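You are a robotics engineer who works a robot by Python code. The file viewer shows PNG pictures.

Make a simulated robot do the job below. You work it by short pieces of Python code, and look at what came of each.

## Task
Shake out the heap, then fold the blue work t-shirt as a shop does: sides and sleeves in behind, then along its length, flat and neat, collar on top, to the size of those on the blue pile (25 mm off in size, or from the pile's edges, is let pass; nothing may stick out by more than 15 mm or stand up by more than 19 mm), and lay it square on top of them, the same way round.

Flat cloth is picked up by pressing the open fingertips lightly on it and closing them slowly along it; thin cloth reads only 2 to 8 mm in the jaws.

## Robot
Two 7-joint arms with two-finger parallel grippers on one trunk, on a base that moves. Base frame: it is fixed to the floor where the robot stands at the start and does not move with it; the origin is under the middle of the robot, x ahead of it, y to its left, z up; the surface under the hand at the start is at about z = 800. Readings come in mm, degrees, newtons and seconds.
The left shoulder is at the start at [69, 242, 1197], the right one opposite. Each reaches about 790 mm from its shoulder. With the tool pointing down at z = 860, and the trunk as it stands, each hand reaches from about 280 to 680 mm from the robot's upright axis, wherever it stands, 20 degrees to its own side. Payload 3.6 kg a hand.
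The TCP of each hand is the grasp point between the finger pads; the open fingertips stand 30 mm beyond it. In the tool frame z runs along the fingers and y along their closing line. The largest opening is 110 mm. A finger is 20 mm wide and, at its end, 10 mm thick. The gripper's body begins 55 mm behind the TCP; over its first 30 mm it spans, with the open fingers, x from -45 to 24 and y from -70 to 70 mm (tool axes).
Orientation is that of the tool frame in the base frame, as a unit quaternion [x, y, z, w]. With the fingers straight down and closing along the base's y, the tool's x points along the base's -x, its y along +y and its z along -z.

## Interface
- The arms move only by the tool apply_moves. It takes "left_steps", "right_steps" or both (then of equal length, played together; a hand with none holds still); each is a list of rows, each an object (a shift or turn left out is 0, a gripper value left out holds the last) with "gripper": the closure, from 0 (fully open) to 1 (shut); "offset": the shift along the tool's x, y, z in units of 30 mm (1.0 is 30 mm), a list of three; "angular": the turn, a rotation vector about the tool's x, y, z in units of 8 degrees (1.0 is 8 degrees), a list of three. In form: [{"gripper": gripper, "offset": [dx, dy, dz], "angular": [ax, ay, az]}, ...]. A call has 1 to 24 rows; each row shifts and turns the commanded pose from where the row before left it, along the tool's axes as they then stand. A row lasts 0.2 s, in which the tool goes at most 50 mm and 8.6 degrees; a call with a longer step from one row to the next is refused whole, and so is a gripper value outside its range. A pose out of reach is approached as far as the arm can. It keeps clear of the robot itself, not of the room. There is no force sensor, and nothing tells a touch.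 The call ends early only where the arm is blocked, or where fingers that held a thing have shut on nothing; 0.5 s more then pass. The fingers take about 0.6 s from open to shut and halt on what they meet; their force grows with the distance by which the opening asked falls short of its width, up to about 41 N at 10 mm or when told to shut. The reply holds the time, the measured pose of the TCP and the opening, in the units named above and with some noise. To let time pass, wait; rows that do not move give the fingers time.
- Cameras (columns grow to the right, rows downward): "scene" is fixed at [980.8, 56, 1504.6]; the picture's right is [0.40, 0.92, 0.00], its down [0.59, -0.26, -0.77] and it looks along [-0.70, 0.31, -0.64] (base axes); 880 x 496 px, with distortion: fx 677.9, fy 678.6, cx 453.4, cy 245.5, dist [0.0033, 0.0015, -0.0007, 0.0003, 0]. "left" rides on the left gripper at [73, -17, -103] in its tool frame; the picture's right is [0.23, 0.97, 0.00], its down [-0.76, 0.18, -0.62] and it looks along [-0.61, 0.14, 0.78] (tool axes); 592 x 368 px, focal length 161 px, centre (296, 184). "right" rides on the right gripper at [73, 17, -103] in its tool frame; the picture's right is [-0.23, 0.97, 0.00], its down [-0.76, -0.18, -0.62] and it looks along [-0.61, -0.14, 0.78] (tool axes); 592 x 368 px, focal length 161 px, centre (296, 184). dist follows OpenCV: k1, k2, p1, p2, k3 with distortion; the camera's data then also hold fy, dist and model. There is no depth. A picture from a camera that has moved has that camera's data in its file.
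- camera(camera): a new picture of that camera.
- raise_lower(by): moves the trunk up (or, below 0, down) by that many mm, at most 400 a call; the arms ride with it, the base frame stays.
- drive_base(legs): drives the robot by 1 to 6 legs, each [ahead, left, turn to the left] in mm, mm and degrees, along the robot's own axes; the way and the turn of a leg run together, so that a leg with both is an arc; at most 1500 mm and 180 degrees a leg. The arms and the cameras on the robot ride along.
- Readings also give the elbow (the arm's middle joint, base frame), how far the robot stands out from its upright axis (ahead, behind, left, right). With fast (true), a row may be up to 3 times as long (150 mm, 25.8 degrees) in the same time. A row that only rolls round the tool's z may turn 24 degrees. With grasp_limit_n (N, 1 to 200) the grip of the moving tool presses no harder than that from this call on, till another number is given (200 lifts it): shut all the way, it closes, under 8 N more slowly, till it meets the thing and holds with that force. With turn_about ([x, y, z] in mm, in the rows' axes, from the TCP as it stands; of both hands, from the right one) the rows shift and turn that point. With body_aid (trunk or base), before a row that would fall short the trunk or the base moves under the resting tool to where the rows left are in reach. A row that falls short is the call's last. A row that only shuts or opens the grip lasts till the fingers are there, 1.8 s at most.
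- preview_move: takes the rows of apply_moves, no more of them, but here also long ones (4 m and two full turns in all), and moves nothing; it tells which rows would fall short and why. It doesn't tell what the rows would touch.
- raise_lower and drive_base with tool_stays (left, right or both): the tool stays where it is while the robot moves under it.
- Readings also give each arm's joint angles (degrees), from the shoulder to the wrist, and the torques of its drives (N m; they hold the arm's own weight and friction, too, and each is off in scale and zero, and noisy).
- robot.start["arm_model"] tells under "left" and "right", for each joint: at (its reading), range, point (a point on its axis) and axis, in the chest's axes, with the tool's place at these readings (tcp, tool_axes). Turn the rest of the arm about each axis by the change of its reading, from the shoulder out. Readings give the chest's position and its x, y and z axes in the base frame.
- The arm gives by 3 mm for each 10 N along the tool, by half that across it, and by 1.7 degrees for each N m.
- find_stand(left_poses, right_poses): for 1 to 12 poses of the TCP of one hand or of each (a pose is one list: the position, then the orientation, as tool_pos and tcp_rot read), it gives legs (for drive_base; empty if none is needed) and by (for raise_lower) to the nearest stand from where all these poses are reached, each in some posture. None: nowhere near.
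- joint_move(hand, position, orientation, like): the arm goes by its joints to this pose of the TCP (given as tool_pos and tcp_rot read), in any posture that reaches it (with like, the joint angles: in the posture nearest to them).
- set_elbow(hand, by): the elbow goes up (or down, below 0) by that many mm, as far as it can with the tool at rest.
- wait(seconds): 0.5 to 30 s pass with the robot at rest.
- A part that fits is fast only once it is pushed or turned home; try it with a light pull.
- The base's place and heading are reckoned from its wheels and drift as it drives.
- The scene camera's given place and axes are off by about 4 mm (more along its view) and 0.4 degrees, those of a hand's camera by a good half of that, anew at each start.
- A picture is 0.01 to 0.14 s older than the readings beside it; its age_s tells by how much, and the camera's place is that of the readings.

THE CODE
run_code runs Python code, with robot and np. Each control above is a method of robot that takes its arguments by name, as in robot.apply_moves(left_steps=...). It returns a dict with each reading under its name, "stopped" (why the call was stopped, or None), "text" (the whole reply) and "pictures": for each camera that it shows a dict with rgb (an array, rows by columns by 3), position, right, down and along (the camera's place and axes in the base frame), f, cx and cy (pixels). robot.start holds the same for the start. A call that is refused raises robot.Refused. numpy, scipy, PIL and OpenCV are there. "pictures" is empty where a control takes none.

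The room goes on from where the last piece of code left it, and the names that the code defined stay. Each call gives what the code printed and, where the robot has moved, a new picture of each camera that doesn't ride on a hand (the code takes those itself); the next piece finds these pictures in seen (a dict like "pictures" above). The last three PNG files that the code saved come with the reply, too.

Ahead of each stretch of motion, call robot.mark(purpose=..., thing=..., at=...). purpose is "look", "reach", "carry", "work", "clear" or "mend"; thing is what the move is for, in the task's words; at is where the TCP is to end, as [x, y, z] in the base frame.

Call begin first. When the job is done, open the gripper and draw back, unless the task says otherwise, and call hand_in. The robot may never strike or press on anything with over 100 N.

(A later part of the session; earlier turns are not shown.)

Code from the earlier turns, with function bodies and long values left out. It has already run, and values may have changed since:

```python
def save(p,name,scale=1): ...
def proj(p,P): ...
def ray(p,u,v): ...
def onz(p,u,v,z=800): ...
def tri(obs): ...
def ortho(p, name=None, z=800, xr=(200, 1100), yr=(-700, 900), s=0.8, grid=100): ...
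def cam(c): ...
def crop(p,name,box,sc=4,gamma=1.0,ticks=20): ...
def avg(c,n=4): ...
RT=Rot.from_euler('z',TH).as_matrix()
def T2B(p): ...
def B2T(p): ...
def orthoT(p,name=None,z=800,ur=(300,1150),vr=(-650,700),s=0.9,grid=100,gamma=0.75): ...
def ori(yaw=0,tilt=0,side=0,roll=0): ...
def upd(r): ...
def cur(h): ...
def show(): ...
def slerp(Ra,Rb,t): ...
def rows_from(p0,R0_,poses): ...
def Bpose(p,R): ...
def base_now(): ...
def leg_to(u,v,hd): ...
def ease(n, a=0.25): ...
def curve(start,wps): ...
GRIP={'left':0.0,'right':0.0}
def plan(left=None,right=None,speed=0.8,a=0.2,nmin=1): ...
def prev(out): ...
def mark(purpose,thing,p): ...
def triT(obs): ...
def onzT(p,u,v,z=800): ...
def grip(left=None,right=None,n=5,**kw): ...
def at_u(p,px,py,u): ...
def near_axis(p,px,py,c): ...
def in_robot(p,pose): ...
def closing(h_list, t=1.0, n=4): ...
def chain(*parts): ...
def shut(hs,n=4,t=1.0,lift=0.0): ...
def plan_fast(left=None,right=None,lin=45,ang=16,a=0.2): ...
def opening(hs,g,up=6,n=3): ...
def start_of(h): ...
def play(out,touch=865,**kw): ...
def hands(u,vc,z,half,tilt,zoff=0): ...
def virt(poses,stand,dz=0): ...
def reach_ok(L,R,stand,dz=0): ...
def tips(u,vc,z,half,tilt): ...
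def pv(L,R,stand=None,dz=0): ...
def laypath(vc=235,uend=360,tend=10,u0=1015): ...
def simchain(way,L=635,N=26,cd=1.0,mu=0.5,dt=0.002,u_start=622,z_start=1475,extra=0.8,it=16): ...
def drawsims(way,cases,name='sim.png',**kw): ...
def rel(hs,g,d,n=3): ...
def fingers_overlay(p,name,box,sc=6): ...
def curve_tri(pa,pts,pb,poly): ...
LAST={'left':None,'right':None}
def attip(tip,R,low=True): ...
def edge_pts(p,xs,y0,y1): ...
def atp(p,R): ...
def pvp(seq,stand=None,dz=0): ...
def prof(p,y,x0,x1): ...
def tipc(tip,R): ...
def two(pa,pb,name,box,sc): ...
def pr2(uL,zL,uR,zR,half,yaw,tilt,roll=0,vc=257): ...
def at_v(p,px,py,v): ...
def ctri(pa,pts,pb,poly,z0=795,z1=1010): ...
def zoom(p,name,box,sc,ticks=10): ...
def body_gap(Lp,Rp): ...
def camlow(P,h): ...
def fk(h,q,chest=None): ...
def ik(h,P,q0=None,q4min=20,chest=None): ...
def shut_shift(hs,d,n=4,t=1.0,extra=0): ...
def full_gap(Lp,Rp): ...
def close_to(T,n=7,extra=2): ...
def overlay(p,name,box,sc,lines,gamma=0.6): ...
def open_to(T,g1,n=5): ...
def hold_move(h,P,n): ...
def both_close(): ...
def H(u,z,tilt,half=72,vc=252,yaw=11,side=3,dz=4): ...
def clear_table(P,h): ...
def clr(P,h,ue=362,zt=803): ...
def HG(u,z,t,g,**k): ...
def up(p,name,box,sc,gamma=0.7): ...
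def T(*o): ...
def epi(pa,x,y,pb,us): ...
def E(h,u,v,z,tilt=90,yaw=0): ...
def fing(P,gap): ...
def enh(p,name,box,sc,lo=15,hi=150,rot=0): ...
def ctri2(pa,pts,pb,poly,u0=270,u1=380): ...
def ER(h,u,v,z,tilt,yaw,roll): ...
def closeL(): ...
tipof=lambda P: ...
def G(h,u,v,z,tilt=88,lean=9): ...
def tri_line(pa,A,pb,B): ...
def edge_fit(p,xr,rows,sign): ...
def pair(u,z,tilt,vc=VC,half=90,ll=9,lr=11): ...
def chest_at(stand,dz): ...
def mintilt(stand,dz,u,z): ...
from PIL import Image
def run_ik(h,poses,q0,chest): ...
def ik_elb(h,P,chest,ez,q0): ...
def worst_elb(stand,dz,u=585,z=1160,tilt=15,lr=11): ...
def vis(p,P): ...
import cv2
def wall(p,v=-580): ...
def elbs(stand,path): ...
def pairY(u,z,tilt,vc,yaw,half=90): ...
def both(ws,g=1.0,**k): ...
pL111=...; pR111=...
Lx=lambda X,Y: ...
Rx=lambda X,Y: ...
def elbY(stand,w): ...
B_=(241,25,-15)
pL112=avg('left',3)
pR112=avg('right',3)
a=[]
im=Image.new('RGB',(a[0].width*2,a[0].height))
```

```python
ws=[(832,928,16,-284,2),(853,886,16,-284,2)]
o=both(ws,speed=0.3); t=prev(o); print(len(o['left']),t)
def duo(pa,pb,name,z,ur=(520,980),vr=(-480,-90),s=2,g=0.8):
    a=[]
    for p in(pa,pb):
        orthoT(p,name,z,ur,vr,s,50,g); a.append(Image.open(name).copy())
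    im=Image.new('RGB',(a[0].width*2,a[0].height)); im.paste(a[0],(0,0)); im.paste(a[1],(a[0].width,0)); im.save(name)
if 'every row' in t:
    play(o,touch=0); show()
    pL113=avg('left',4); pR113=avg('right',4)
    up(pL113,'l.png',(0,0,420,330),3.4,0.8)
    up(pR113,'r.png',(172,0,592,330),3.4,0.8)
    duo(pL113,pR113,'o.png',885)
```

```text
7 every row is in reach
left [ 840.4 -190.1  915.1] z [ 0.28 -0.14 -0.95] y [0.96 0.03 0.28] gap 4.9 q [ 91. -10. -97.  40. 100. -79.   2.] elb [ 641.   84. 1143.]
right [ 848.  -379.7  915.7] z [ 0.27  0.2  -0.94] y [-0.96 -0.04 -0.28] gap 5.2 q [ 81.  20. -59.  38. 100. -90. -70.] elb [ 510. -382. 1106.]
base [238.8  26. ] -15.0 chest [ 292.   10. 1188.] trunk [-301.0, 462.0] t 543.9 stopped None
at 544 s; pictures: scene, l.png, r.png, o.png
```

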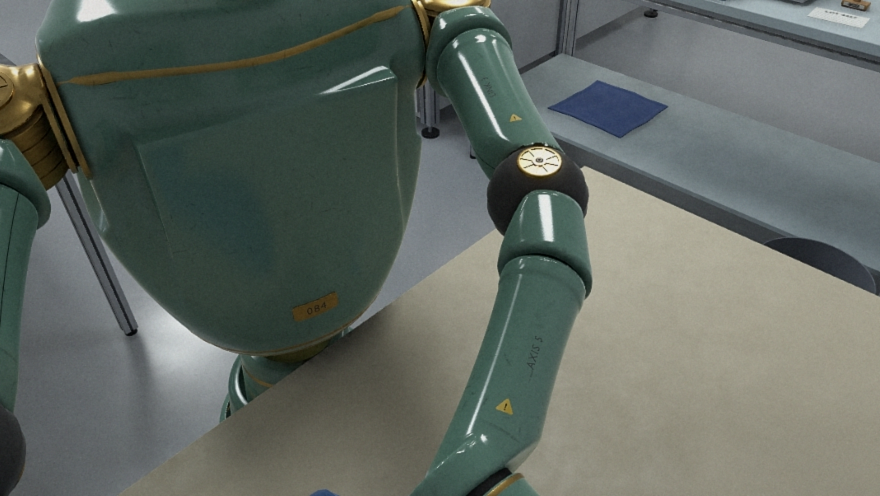

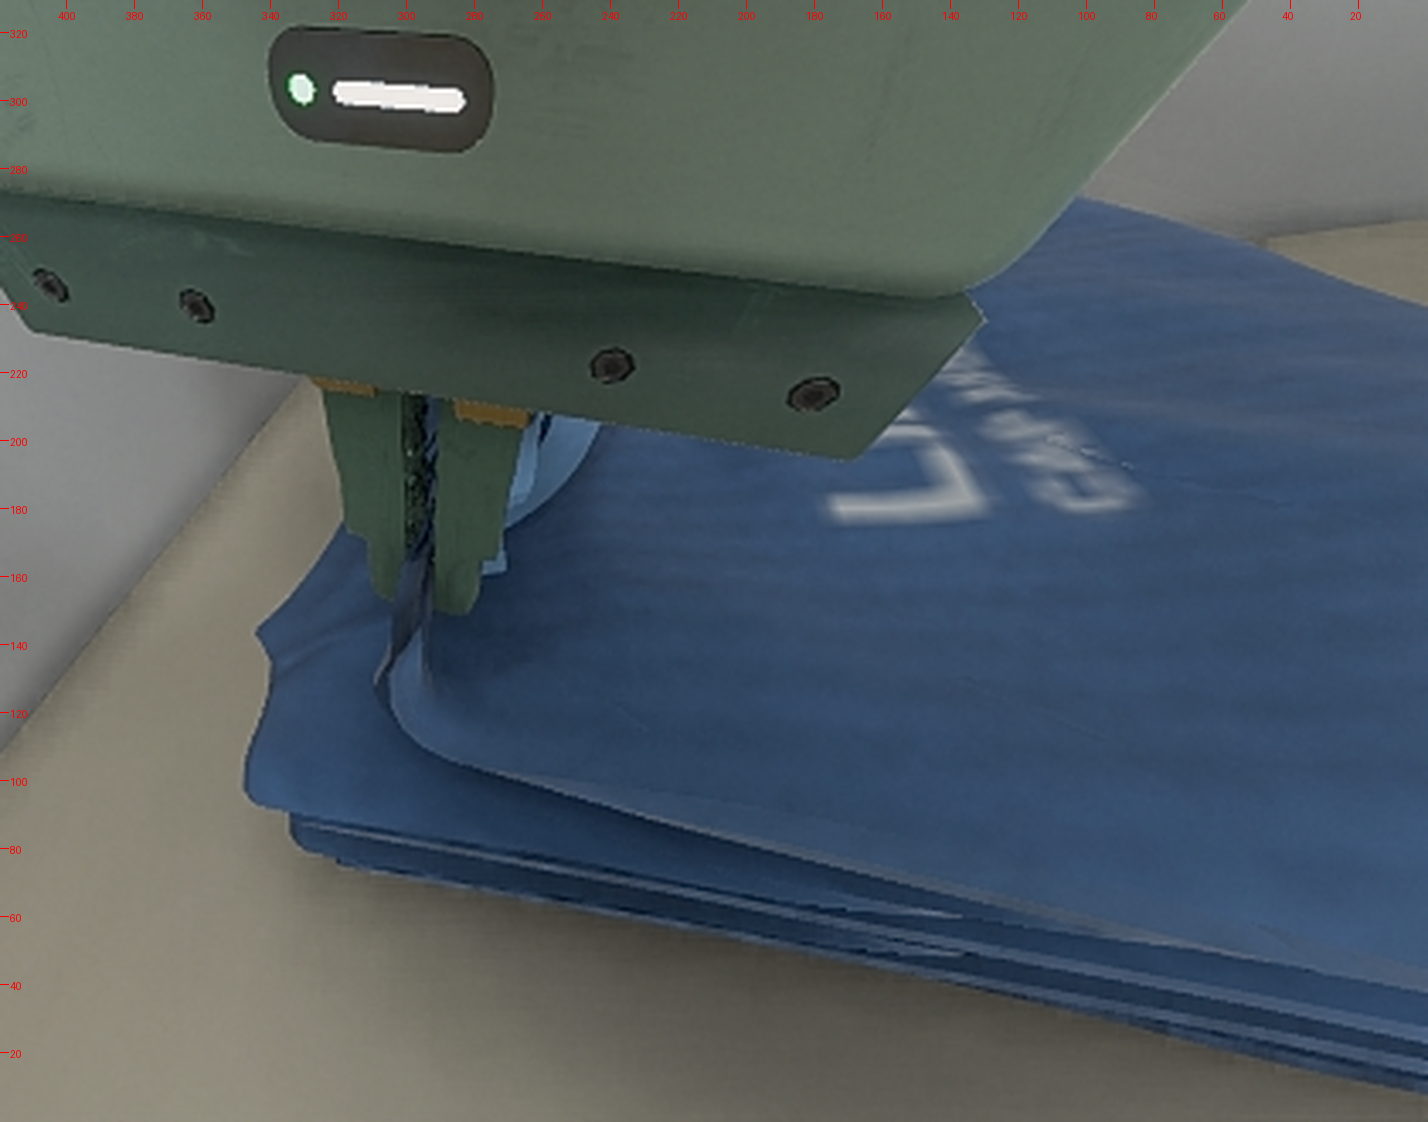

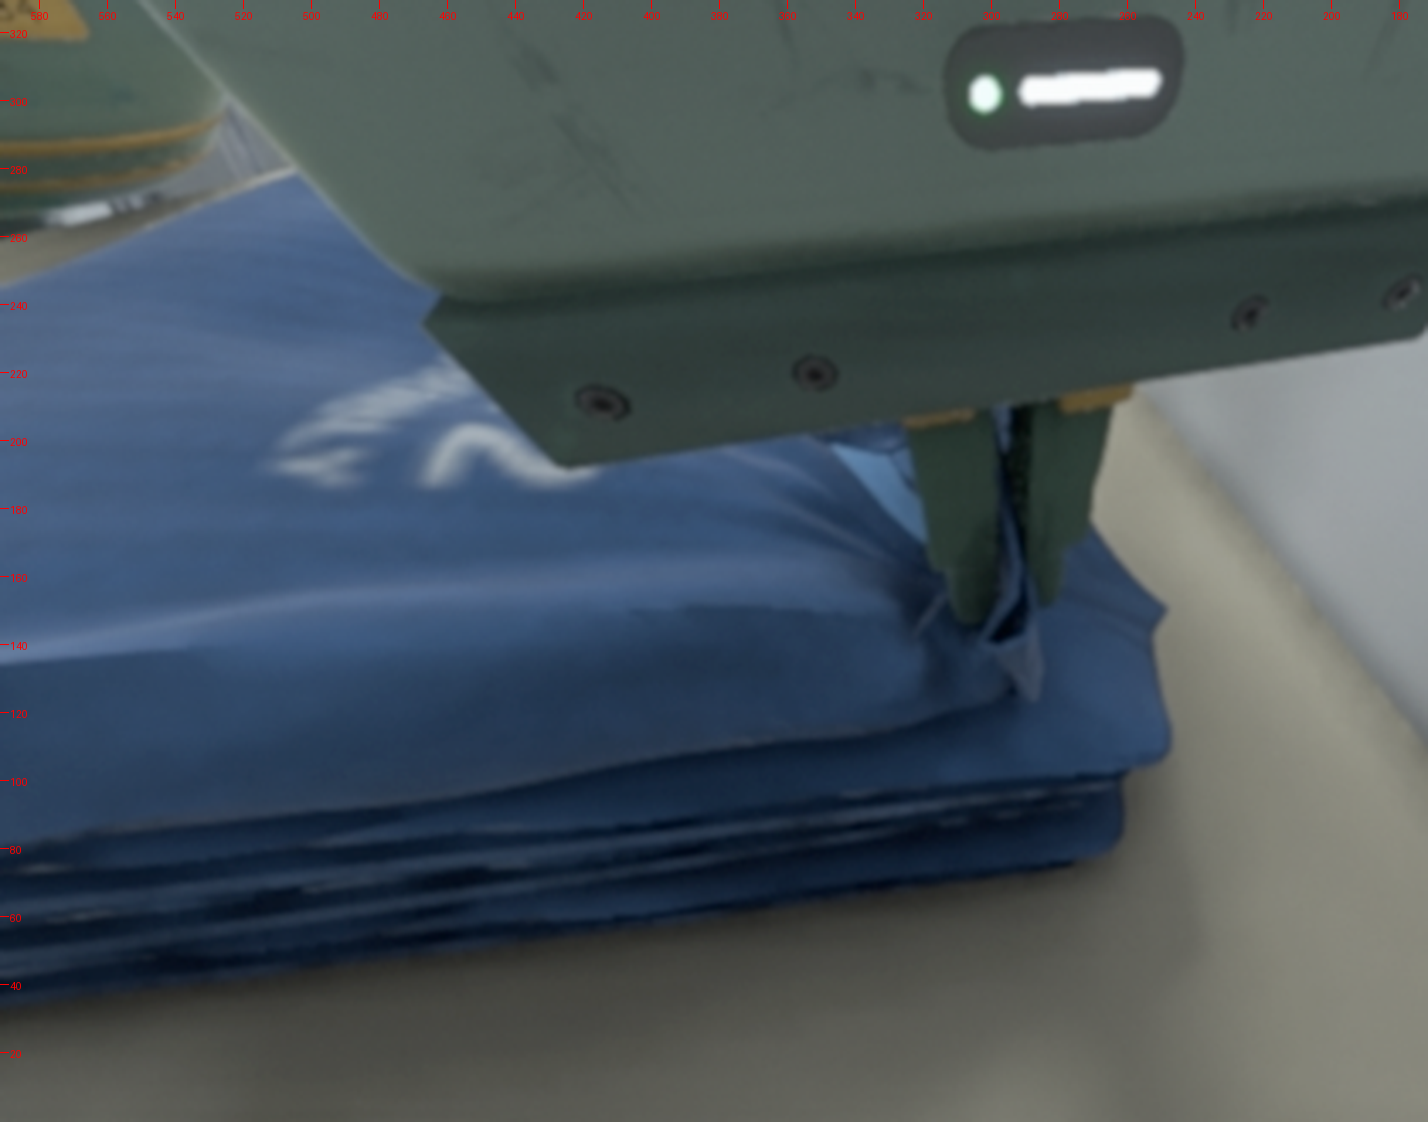

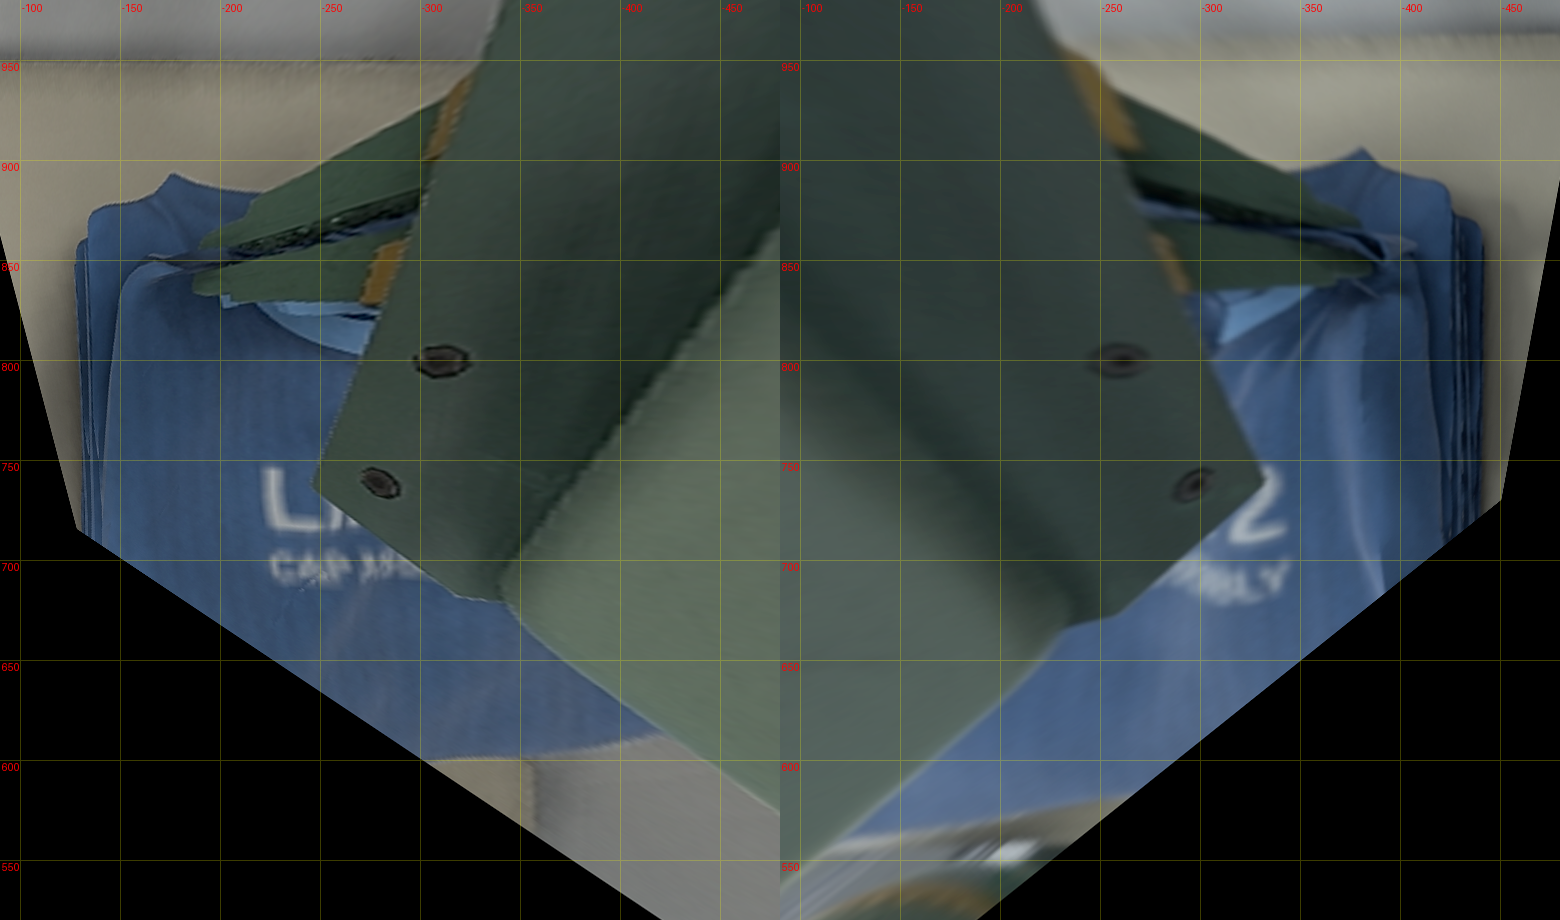

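```python
P=pairY(884,900,24,-284,2)
mark('clear','folded blue work t-shirt',(872,-284,927))
GRIP['left']=GRIP['right']=0.95
o=open_to({'left':P[0],'right':P[1]},0.4,n=5); t=prev(o); print(t)
if 'every row' in t:
    play(o,touch=0); show()
    pL114=avg('left',4); pR114=avg('right',4)
    up(pL114,'l.png',(60,0,440,260),3.8,0.8)
    up(pR114,'r.png',(152,0,532,260),3.8,0.8)
else: GRIP['left']=GRIP['right']=1.0
```

```text
every row is in reach
left [ 870.1 -189.5  926.6] z [ 0.4  -0.15 -0.9 ] y [0.92 0.04 0.4 ] gap 66.1 q [ 92. -10. -99.  38.  93. -74.   1.] elb [ 640.   81. 1146.]
right [ 875.8 -380.3  926. ] z [ 0.39  0.21 -0.9 ] y [-0.91 -0.03 -0.4 ] gap 66.1 q [ 81.  18. -57.  34.  96. -81. -78.] elb [ 516. -374. 1110.]
base [238.8  26. ] -15.0 chest [ 293.   10. 1188.] trunk [-301.0, 462.0] t 545.9 stopped None
at 546 s; pictures: scene, l.png, r.png
```

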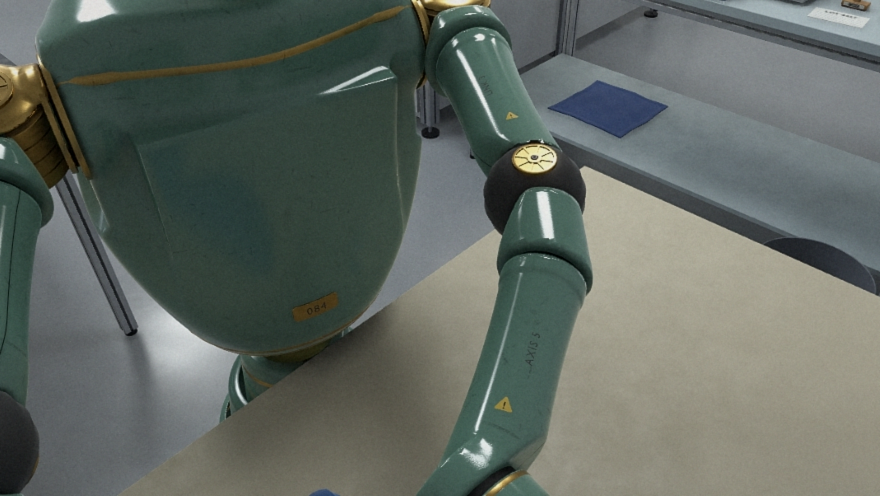

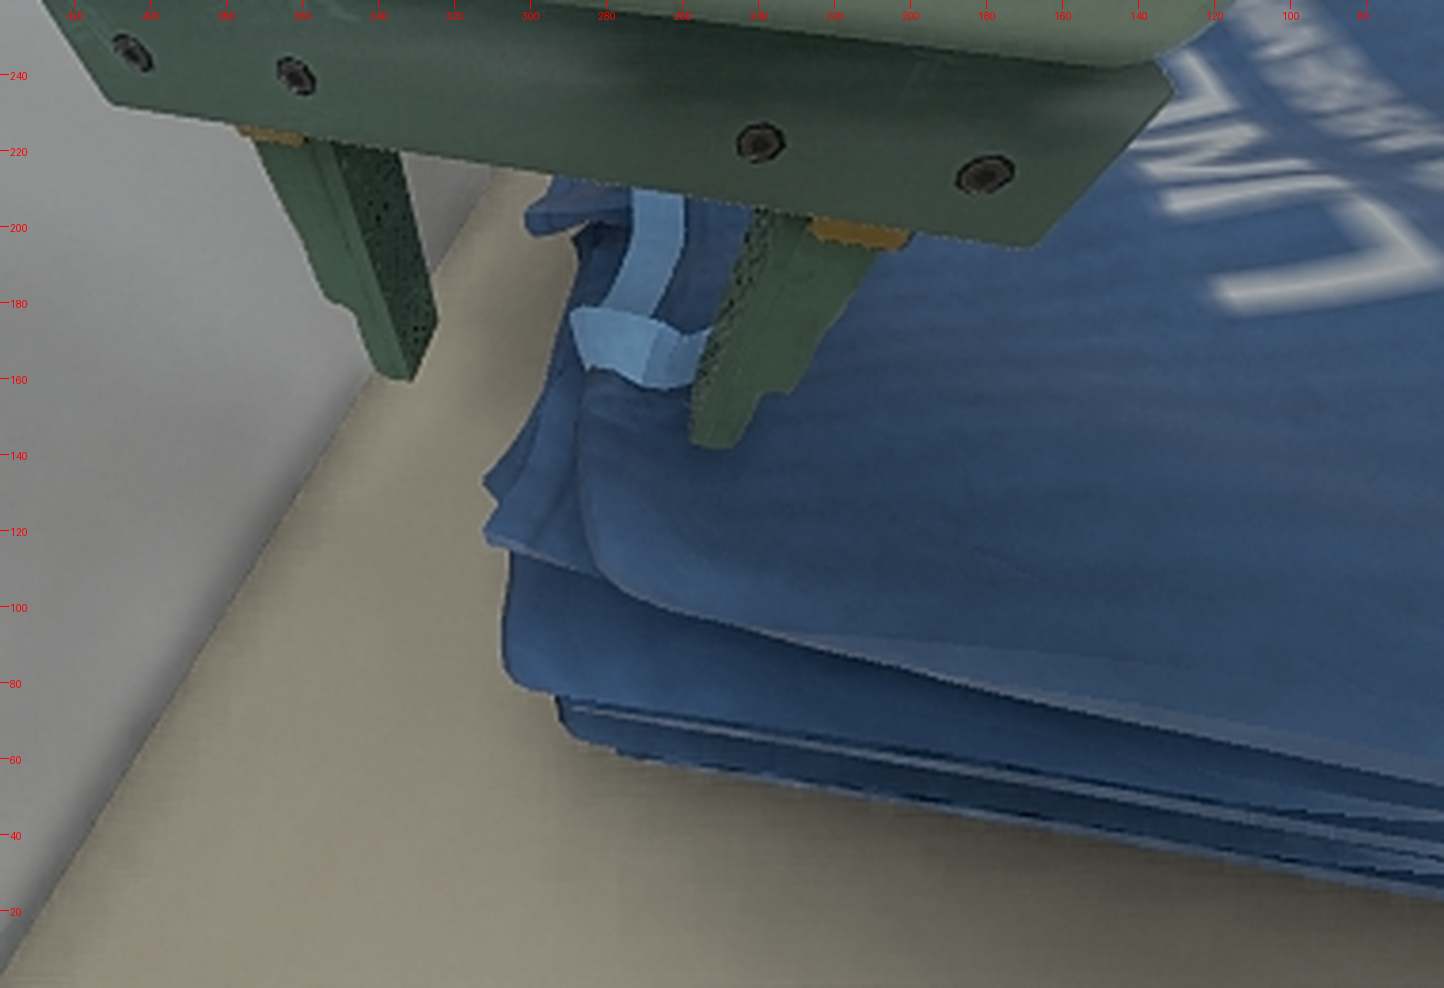

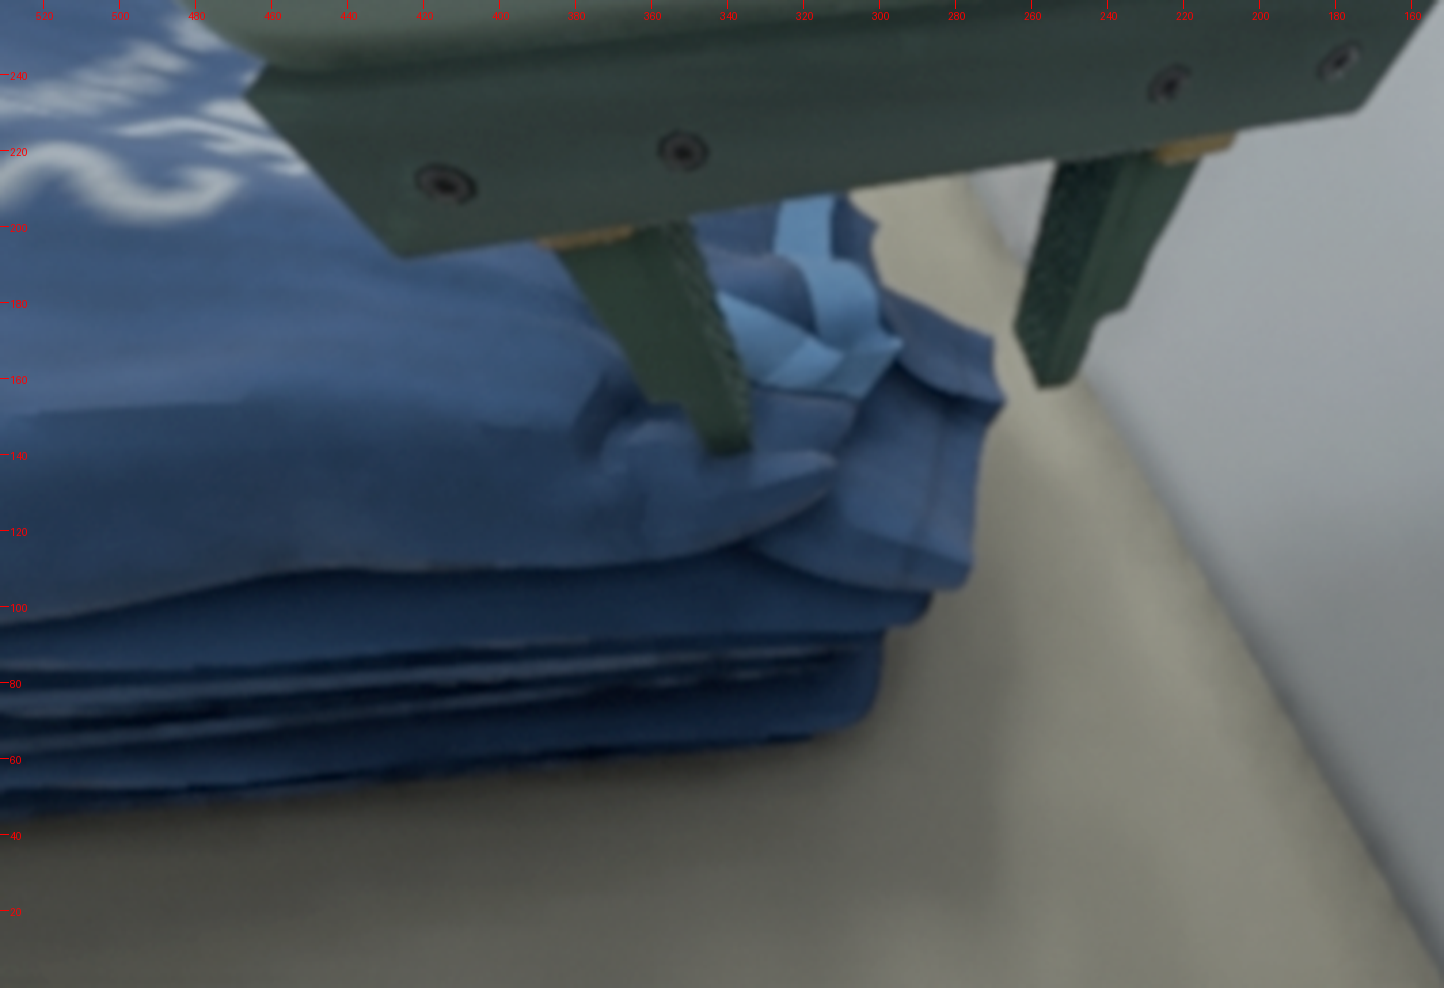

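```python
mark('clear','folded blue work t-shirt',(850,-284,1030))
o=both([(886,930,25,-284,2),(860,1005,22,-284,2)],g=0.2,speed=0.55); t=prev(o); print(len(o['left']),t)
if 'every row' in t:
    play(o); show()
    pL115=avg('left',5); pR115=avg('right',5)
    up(pL115,'l.png',(0,0,400,260),3.7,0.8)
    up(pR115,'r.png',(192,0,592,260),3.7,0.8)
    duo(pL115,pR115,'o.png',878)
```

```text
5 every row is in reach
left [ 845.2 -189.9 1032. ] z [ 0.38 -0.14 -0.91] y [0.93 0.03 0.38] gap 88.2 q [104.  -6. -95.  51. 104. -88.  10.] elb [ 653.  101. 1210.]
right [ 851.9 -380.1 1031.6] z [ 0.37  0.2  -0.91] y [-0.93 -0.03 -0.38] gap 88.2 q [ 88.  26. -59.  51. 105. -98. -59.] elb [ 498. -414. 1147.]
base [238.8  26. ] -15.0 chest [ 293.   10. 1187.] trunk [-301.0, 462.0] t 547.5 stopped None
at 547 s; pictures: scene, l.png, r.png, o.png
```

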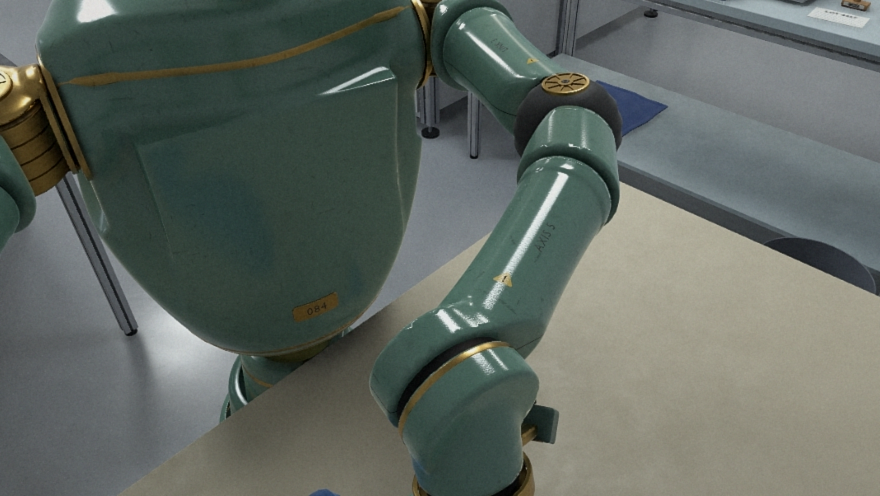

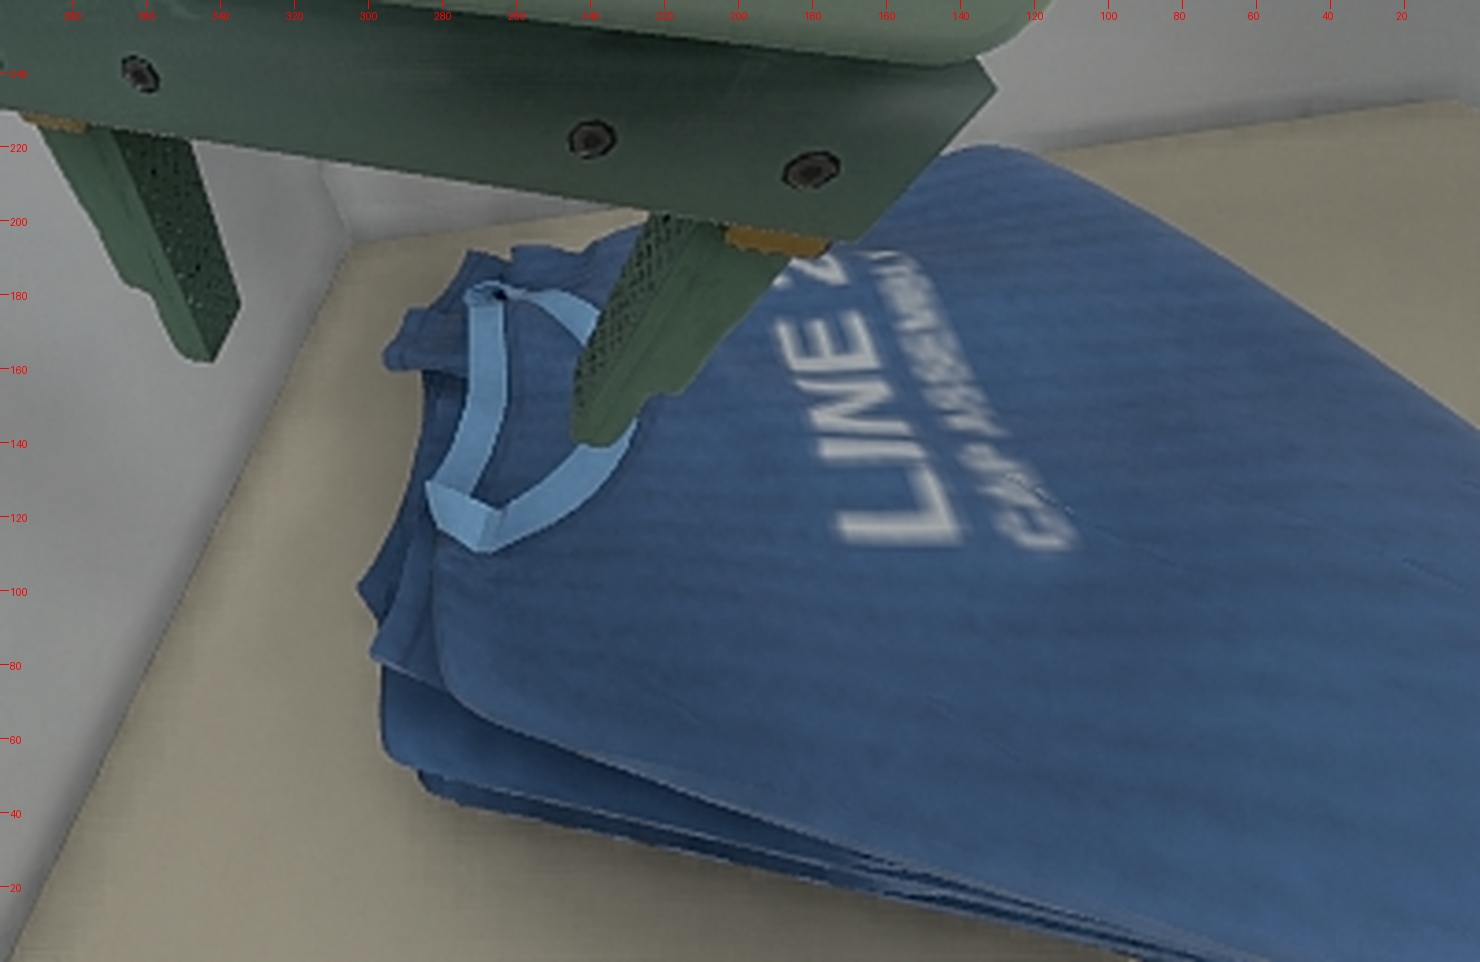

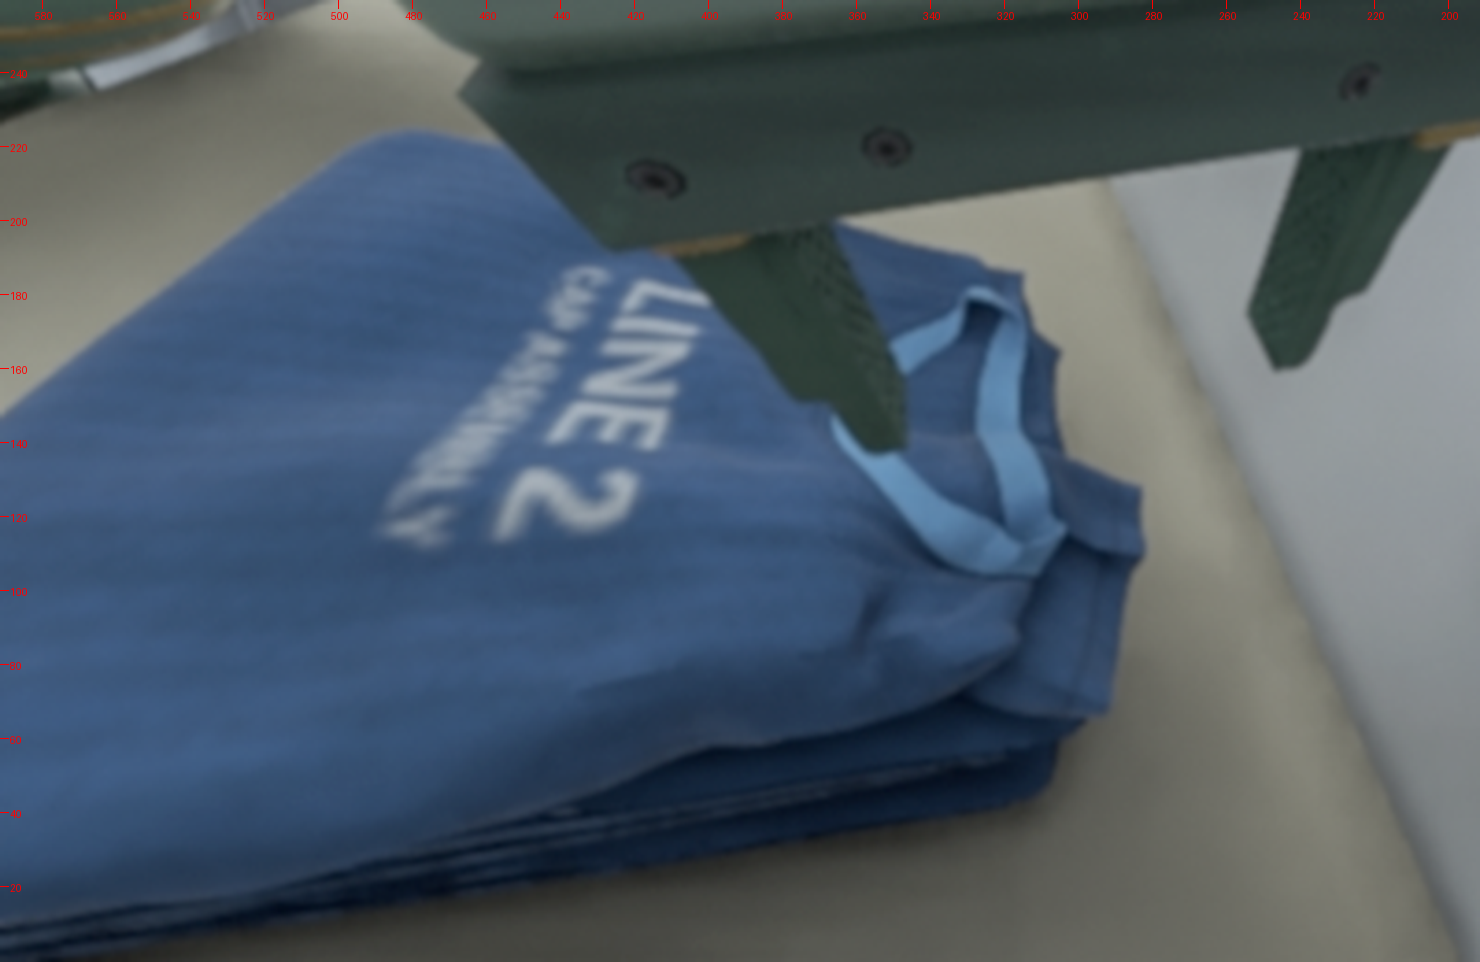

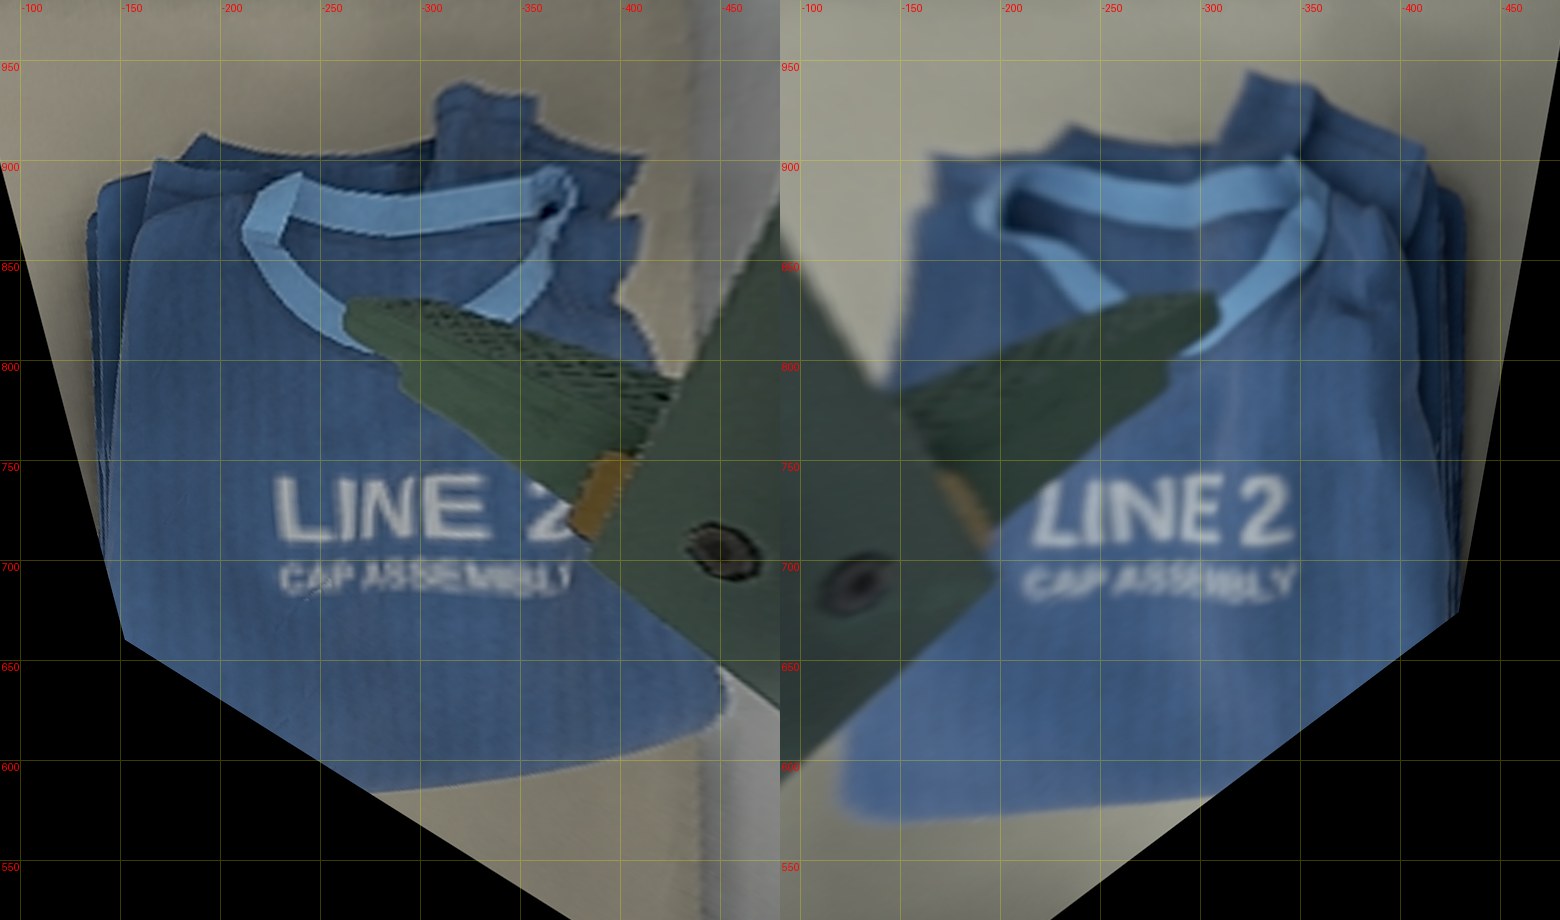

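```python
Lx=lambda X,Y:(pL115,400-X/3.7-.5,260-Y/3.7-.5); Rx=lambda X,Y:(pR115,592-X/3.7-.5,260-Y/3.7-.5)
for nm,a,b in [('L corner',(960,541),(628,282)),('C',(1070,545),(566,270)),('E bot right',(885,362),(548,440)),('E top right',(778,322),(660,450)),('Y',(915,255),(385,535)),
  ('hem L corner',(370,655),(1024,273)),('pile L neck',(357,587),(1061,350)),('L neck pt',(426,482),(1020,308)),('L collar kink',(497,511),(965,305)),('R neck pt',(464,293),(1066,528)),
  ('tab left',(384,358),(1141,487)),('tab right',(407,311),(1144,552)),('hem R corner',(468,251),(1108,713)),('R shoulder',(513,247),(1019,635)),('L shoulder',(447,690),(980,260))]:
    print(nm,T(Lx(*a),Rx(*b)))
# plane sweep on the print
def ortho_g(p,z,us,vs):
    U,V=np.meshgrid(us,vs,indexing='ij'); P=np.stack([U,V,np.full_like(U,z)],-1)@RT.T
    d=P-np.array(p['position']); zz=d@np.array(p['along'])
    x=p['cx']+p['f']*(d@np.array(p['right']))/zz; y=p['cy']+p['f']*(d@np.array(p['down']))/zz
    return cv2.remap(p['rgb'].astype('f').mean(2),x.astype('f'),y.astype('f'),cv2.INTER_CUBIC)
def zmatch(pa,pb,u,v,r=10,zs=np.arange(855,915,1.)):
    us=np.arange(u-r,u+r,1.); vs=np.arange(v-r,v+r,1.); sc=[]
    for z in zs:
        a=cv2.GaussianBlur(ortho_g(pa,z,us,vs),(0,0),1.5); b=cv2.GaussianBlur(ortho_g(pb,z,us,vs),(0,0),1.); a-=a.mean(); b-=b.mean()
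        sc.append((a*b).sum()/np.sqrt((a*a).sum()*(b*b).sum()+1e-9))
    i=int(np.argmax(sc)); return float(zs[i]),round(float(sc[i]),2)
for u in(722,695):
    print(u,[(v,)+zmatch(pL115,pR115,u,v,14) for v in range(-228,-346,-18)])
```

```text
L corner ([710.0, -227.0, 884.0], [2.8, 2.8])
C ([687.0, -227.0, 887.0], [2.1, 2.1])
E bot right ([708.0, -307.0, 876.0], [0.1, 0.1])
E top right ([746.0, -319.0, 890.0], [1.6, 1.6])
Y ([690.0, -352.0, 892.0], [1.8, 1.8])
hem L corner ([902.0, -168.0, 878.0], [1.4, 1.4])
pile L neck ([932.0, -203.0, 847.0], [1.5, 1.5])
L neck pt ([887.0, -228.0, 899.0], [1.8, 1.8])
L collar kink ([858.0, -222.0, 891.0], [2.1, 2.1])
R neck pt ([894.0, -353.0, 893.0], [2.5, 2.5])
tab left ([943.0, -322.0, 874.0], [3.2, 3.2])
tab right ([934.0, -356.0, 879.0], [2.0, 2.0])
hem R corner ([904.0, -413.0, 877.0], [2.0, 2.0])
R shoulder ([870.0, -391.0, 893.0], [2.8, 2.8])
L shoulder ([872.0, -162.0, 879.0], [2.8, 2.8])
722 [(-228, 884.0, 0.78), (-246, 888.0, 0.71), (-264, 887.0, 0.78), (-282, 885.0, 0.89), (-300, 885.0, 0.83), (-318, 893.0, 0.87), (-336, 898.0, 0.94)]
695 [(-228, 888.0, 0.91), (-246, 887.0, 0.9), (-264, 886.0, 0.92), (-282, 884.0, 0.92), (-300, 905.0, 0.95), (-318, 899.0, 0.96), (-336, 897.0, 0.93)]
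at 547 s; pictures: none, as the robot has not moved
```

```python
pS115=avg('scene',3)
crop(pS115,'s.png',(280,466,380,496),10,0.8)
print('L fold corner',T((pS115,322,490),Rx(400,133)),T((pS115,322,490),Rx(370,143)),T((pS115,322,490),Rx(430,131)))
up(pL114,'l.png',(0,150,200,350),5,0.8)
up(pR114,'r.png',(400,150,592,350),5,0.8)
for p in(pL114,pL115,pR114,pR115): print(B2T(p['position']).round())
for v in(-390,-405,-420): print(v,[at_v(*Lx(*xy),v).round() for xy in((940,155),(990,146),(1040,156),(1100,185))])
for v in(-150,-165,-180): print(v,[at_v(*Rx(*xy),v).round() for xy in((490,146),(415,130),(370,143),(300,190))])
```

```text
L fold corner ([597.0, -165.0, 904.0], [4.2, 4.2]) ([588.0, -162.0, 894.0], [0.5, 0.5]) ([605.0, -166.0, 910.0], [8.3, 8.3])
[ 815. -103. 1002.]
[ 792. -103. 1110.]
[ 829. -474.  999.]
[ 807. -473. 1107.]
-390 [array([ 672., -390.,  918.]), array([ 655., -390.,  919.]), array([ 638., -390.,  911.]), array([ 615., -390.,  892.])]
-405 [array([ 666., -405.,  908.]), array([ 648., -405.,  909.]), array([ 630., -405.,  900.]), array([ 605., -405.,  880.])]
-420 [array([ 659., -420.,  898.]), array([ 641., -420.,  899.]), array([ 622., -420.,  890.]), array([ 596., -420.,  869.])]
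-150 [array([ 626., -150.,  895.]), array([ 598., -150.,  897.]), array([ 579., -150.,  885.]), array([ 545., -150.,  851.])]
-165 [array([ 634., -165.,  905.]), array([ 608., -165.,  907.]), array([ 590., -165.,  896.]), array([ 558., -165.,  863.])]
-180 [array([ 643., -180.,  915.]), array([ 618., -180.,  917.]), array([ 601., -180.,  906.]), array([ 570., -180.,  875.])]
at 547 s; pictures: s.png, l.png, r.png
```

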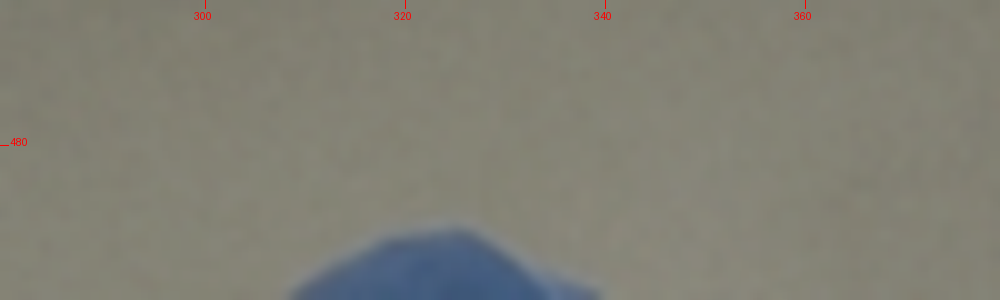

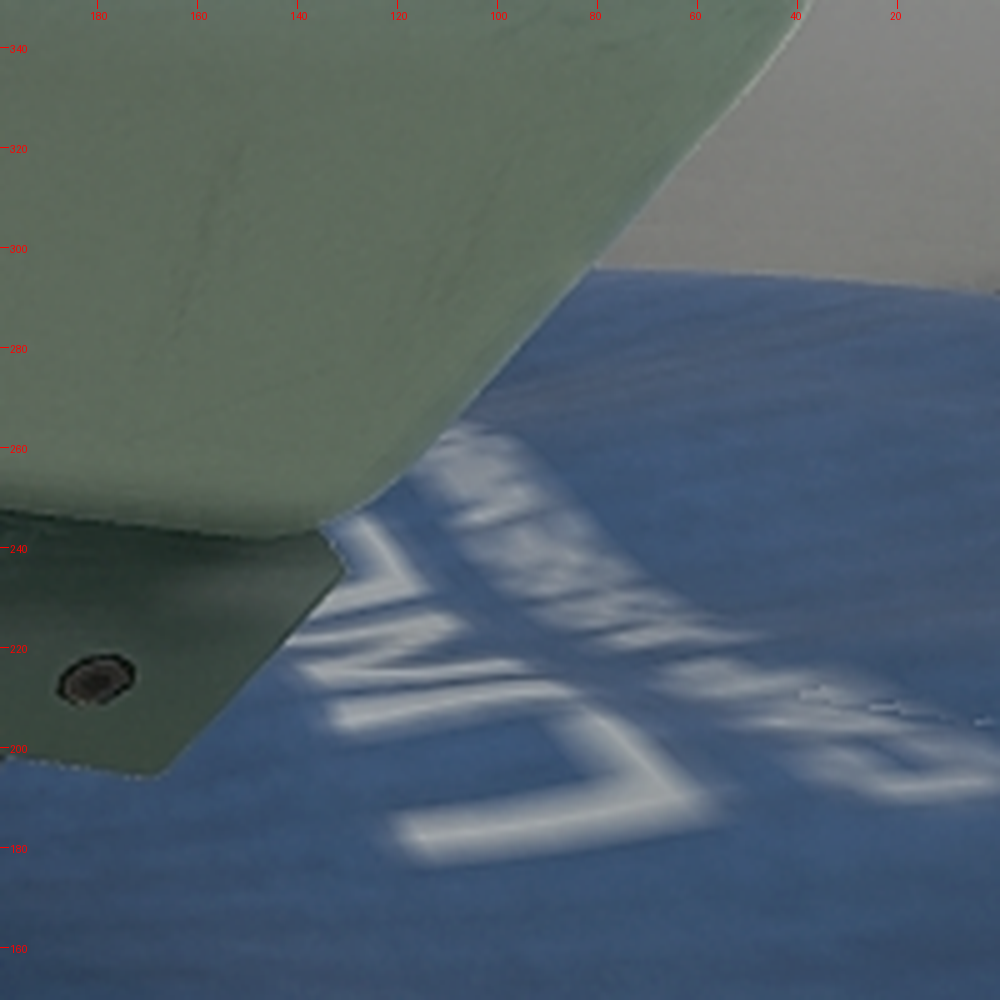

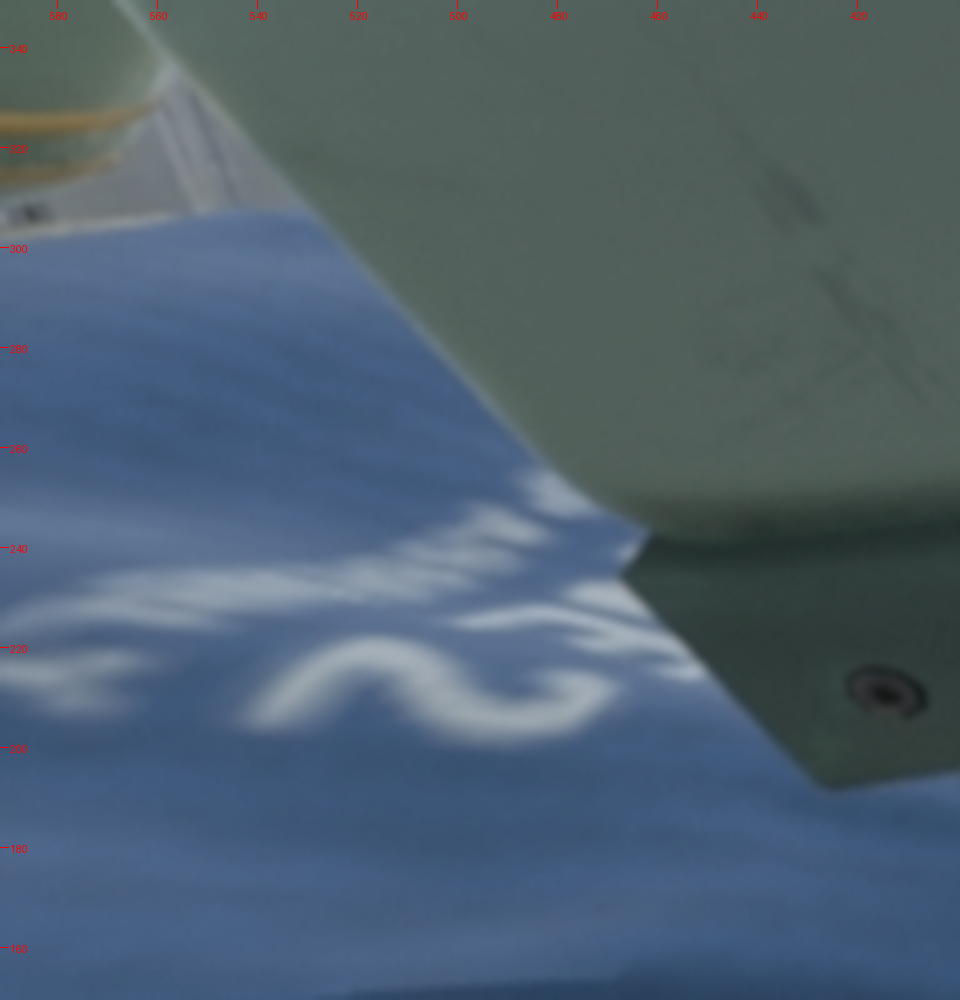

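```python
def gl(u,v,z,t): return G('left',u,v,z,t,8)
def gr(u,v,z,t): return G('right',u,v,z,t,9)
seq=[(862,0,920,15),(862,0,878,15),(842,0,873,15),(850,2,925,20),(900,8,925,32),(912,8,882,38),(928,8,895,44)]
print(pv([gl(u,-184+dv,z,t) for u,dv,z,t in seq],[gr(u,-378+dv,z+4,t) for u,dv,z,t in seq]))
seq=[(862,0,920,15),(862,0,878,15),(842,0,873,15),(850,2,925,20),(905,8,925,32),(920,8,880,38),(938,8,895,46)]
print(pv([gl(u,-184+dv,z,t) for u,dv,z,t in seq],[gr(u,-378+dv,z+4,t) for u,dv,z,t in seq]))
for t in(9,12): print(t,pv([gl(862,-184,878,t)],[gr(862,-378,882,t)]))
up(pL114,'l.png',(230,70,330,200),9,0.7)
up(pR114,'r.png',(255,85,395,205),9,0.7)
```

```text
every row is in reach
every row is in reach
9 left hand would fall short: row 1 (row 1: joint 2 at its end (1 is at the shoulder); short by 8.0 mm and 1.0 degrees; the last pose is in reach with the trunk moved by -150.0 mm; with body_aid the robot looks for a place from which the rows are in reach) | right hand would fall short: row 1 (row 1: the arm is stretched; short by 20.0 mm and 2.0 degrees; the last pose is in reach with the trunk moved by -150.0 mm; with body_aid the robot looks for a place from which the rows are in reach)
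12 every row is in reach
at 547 s; pictures: scene, l.png, r.png
```

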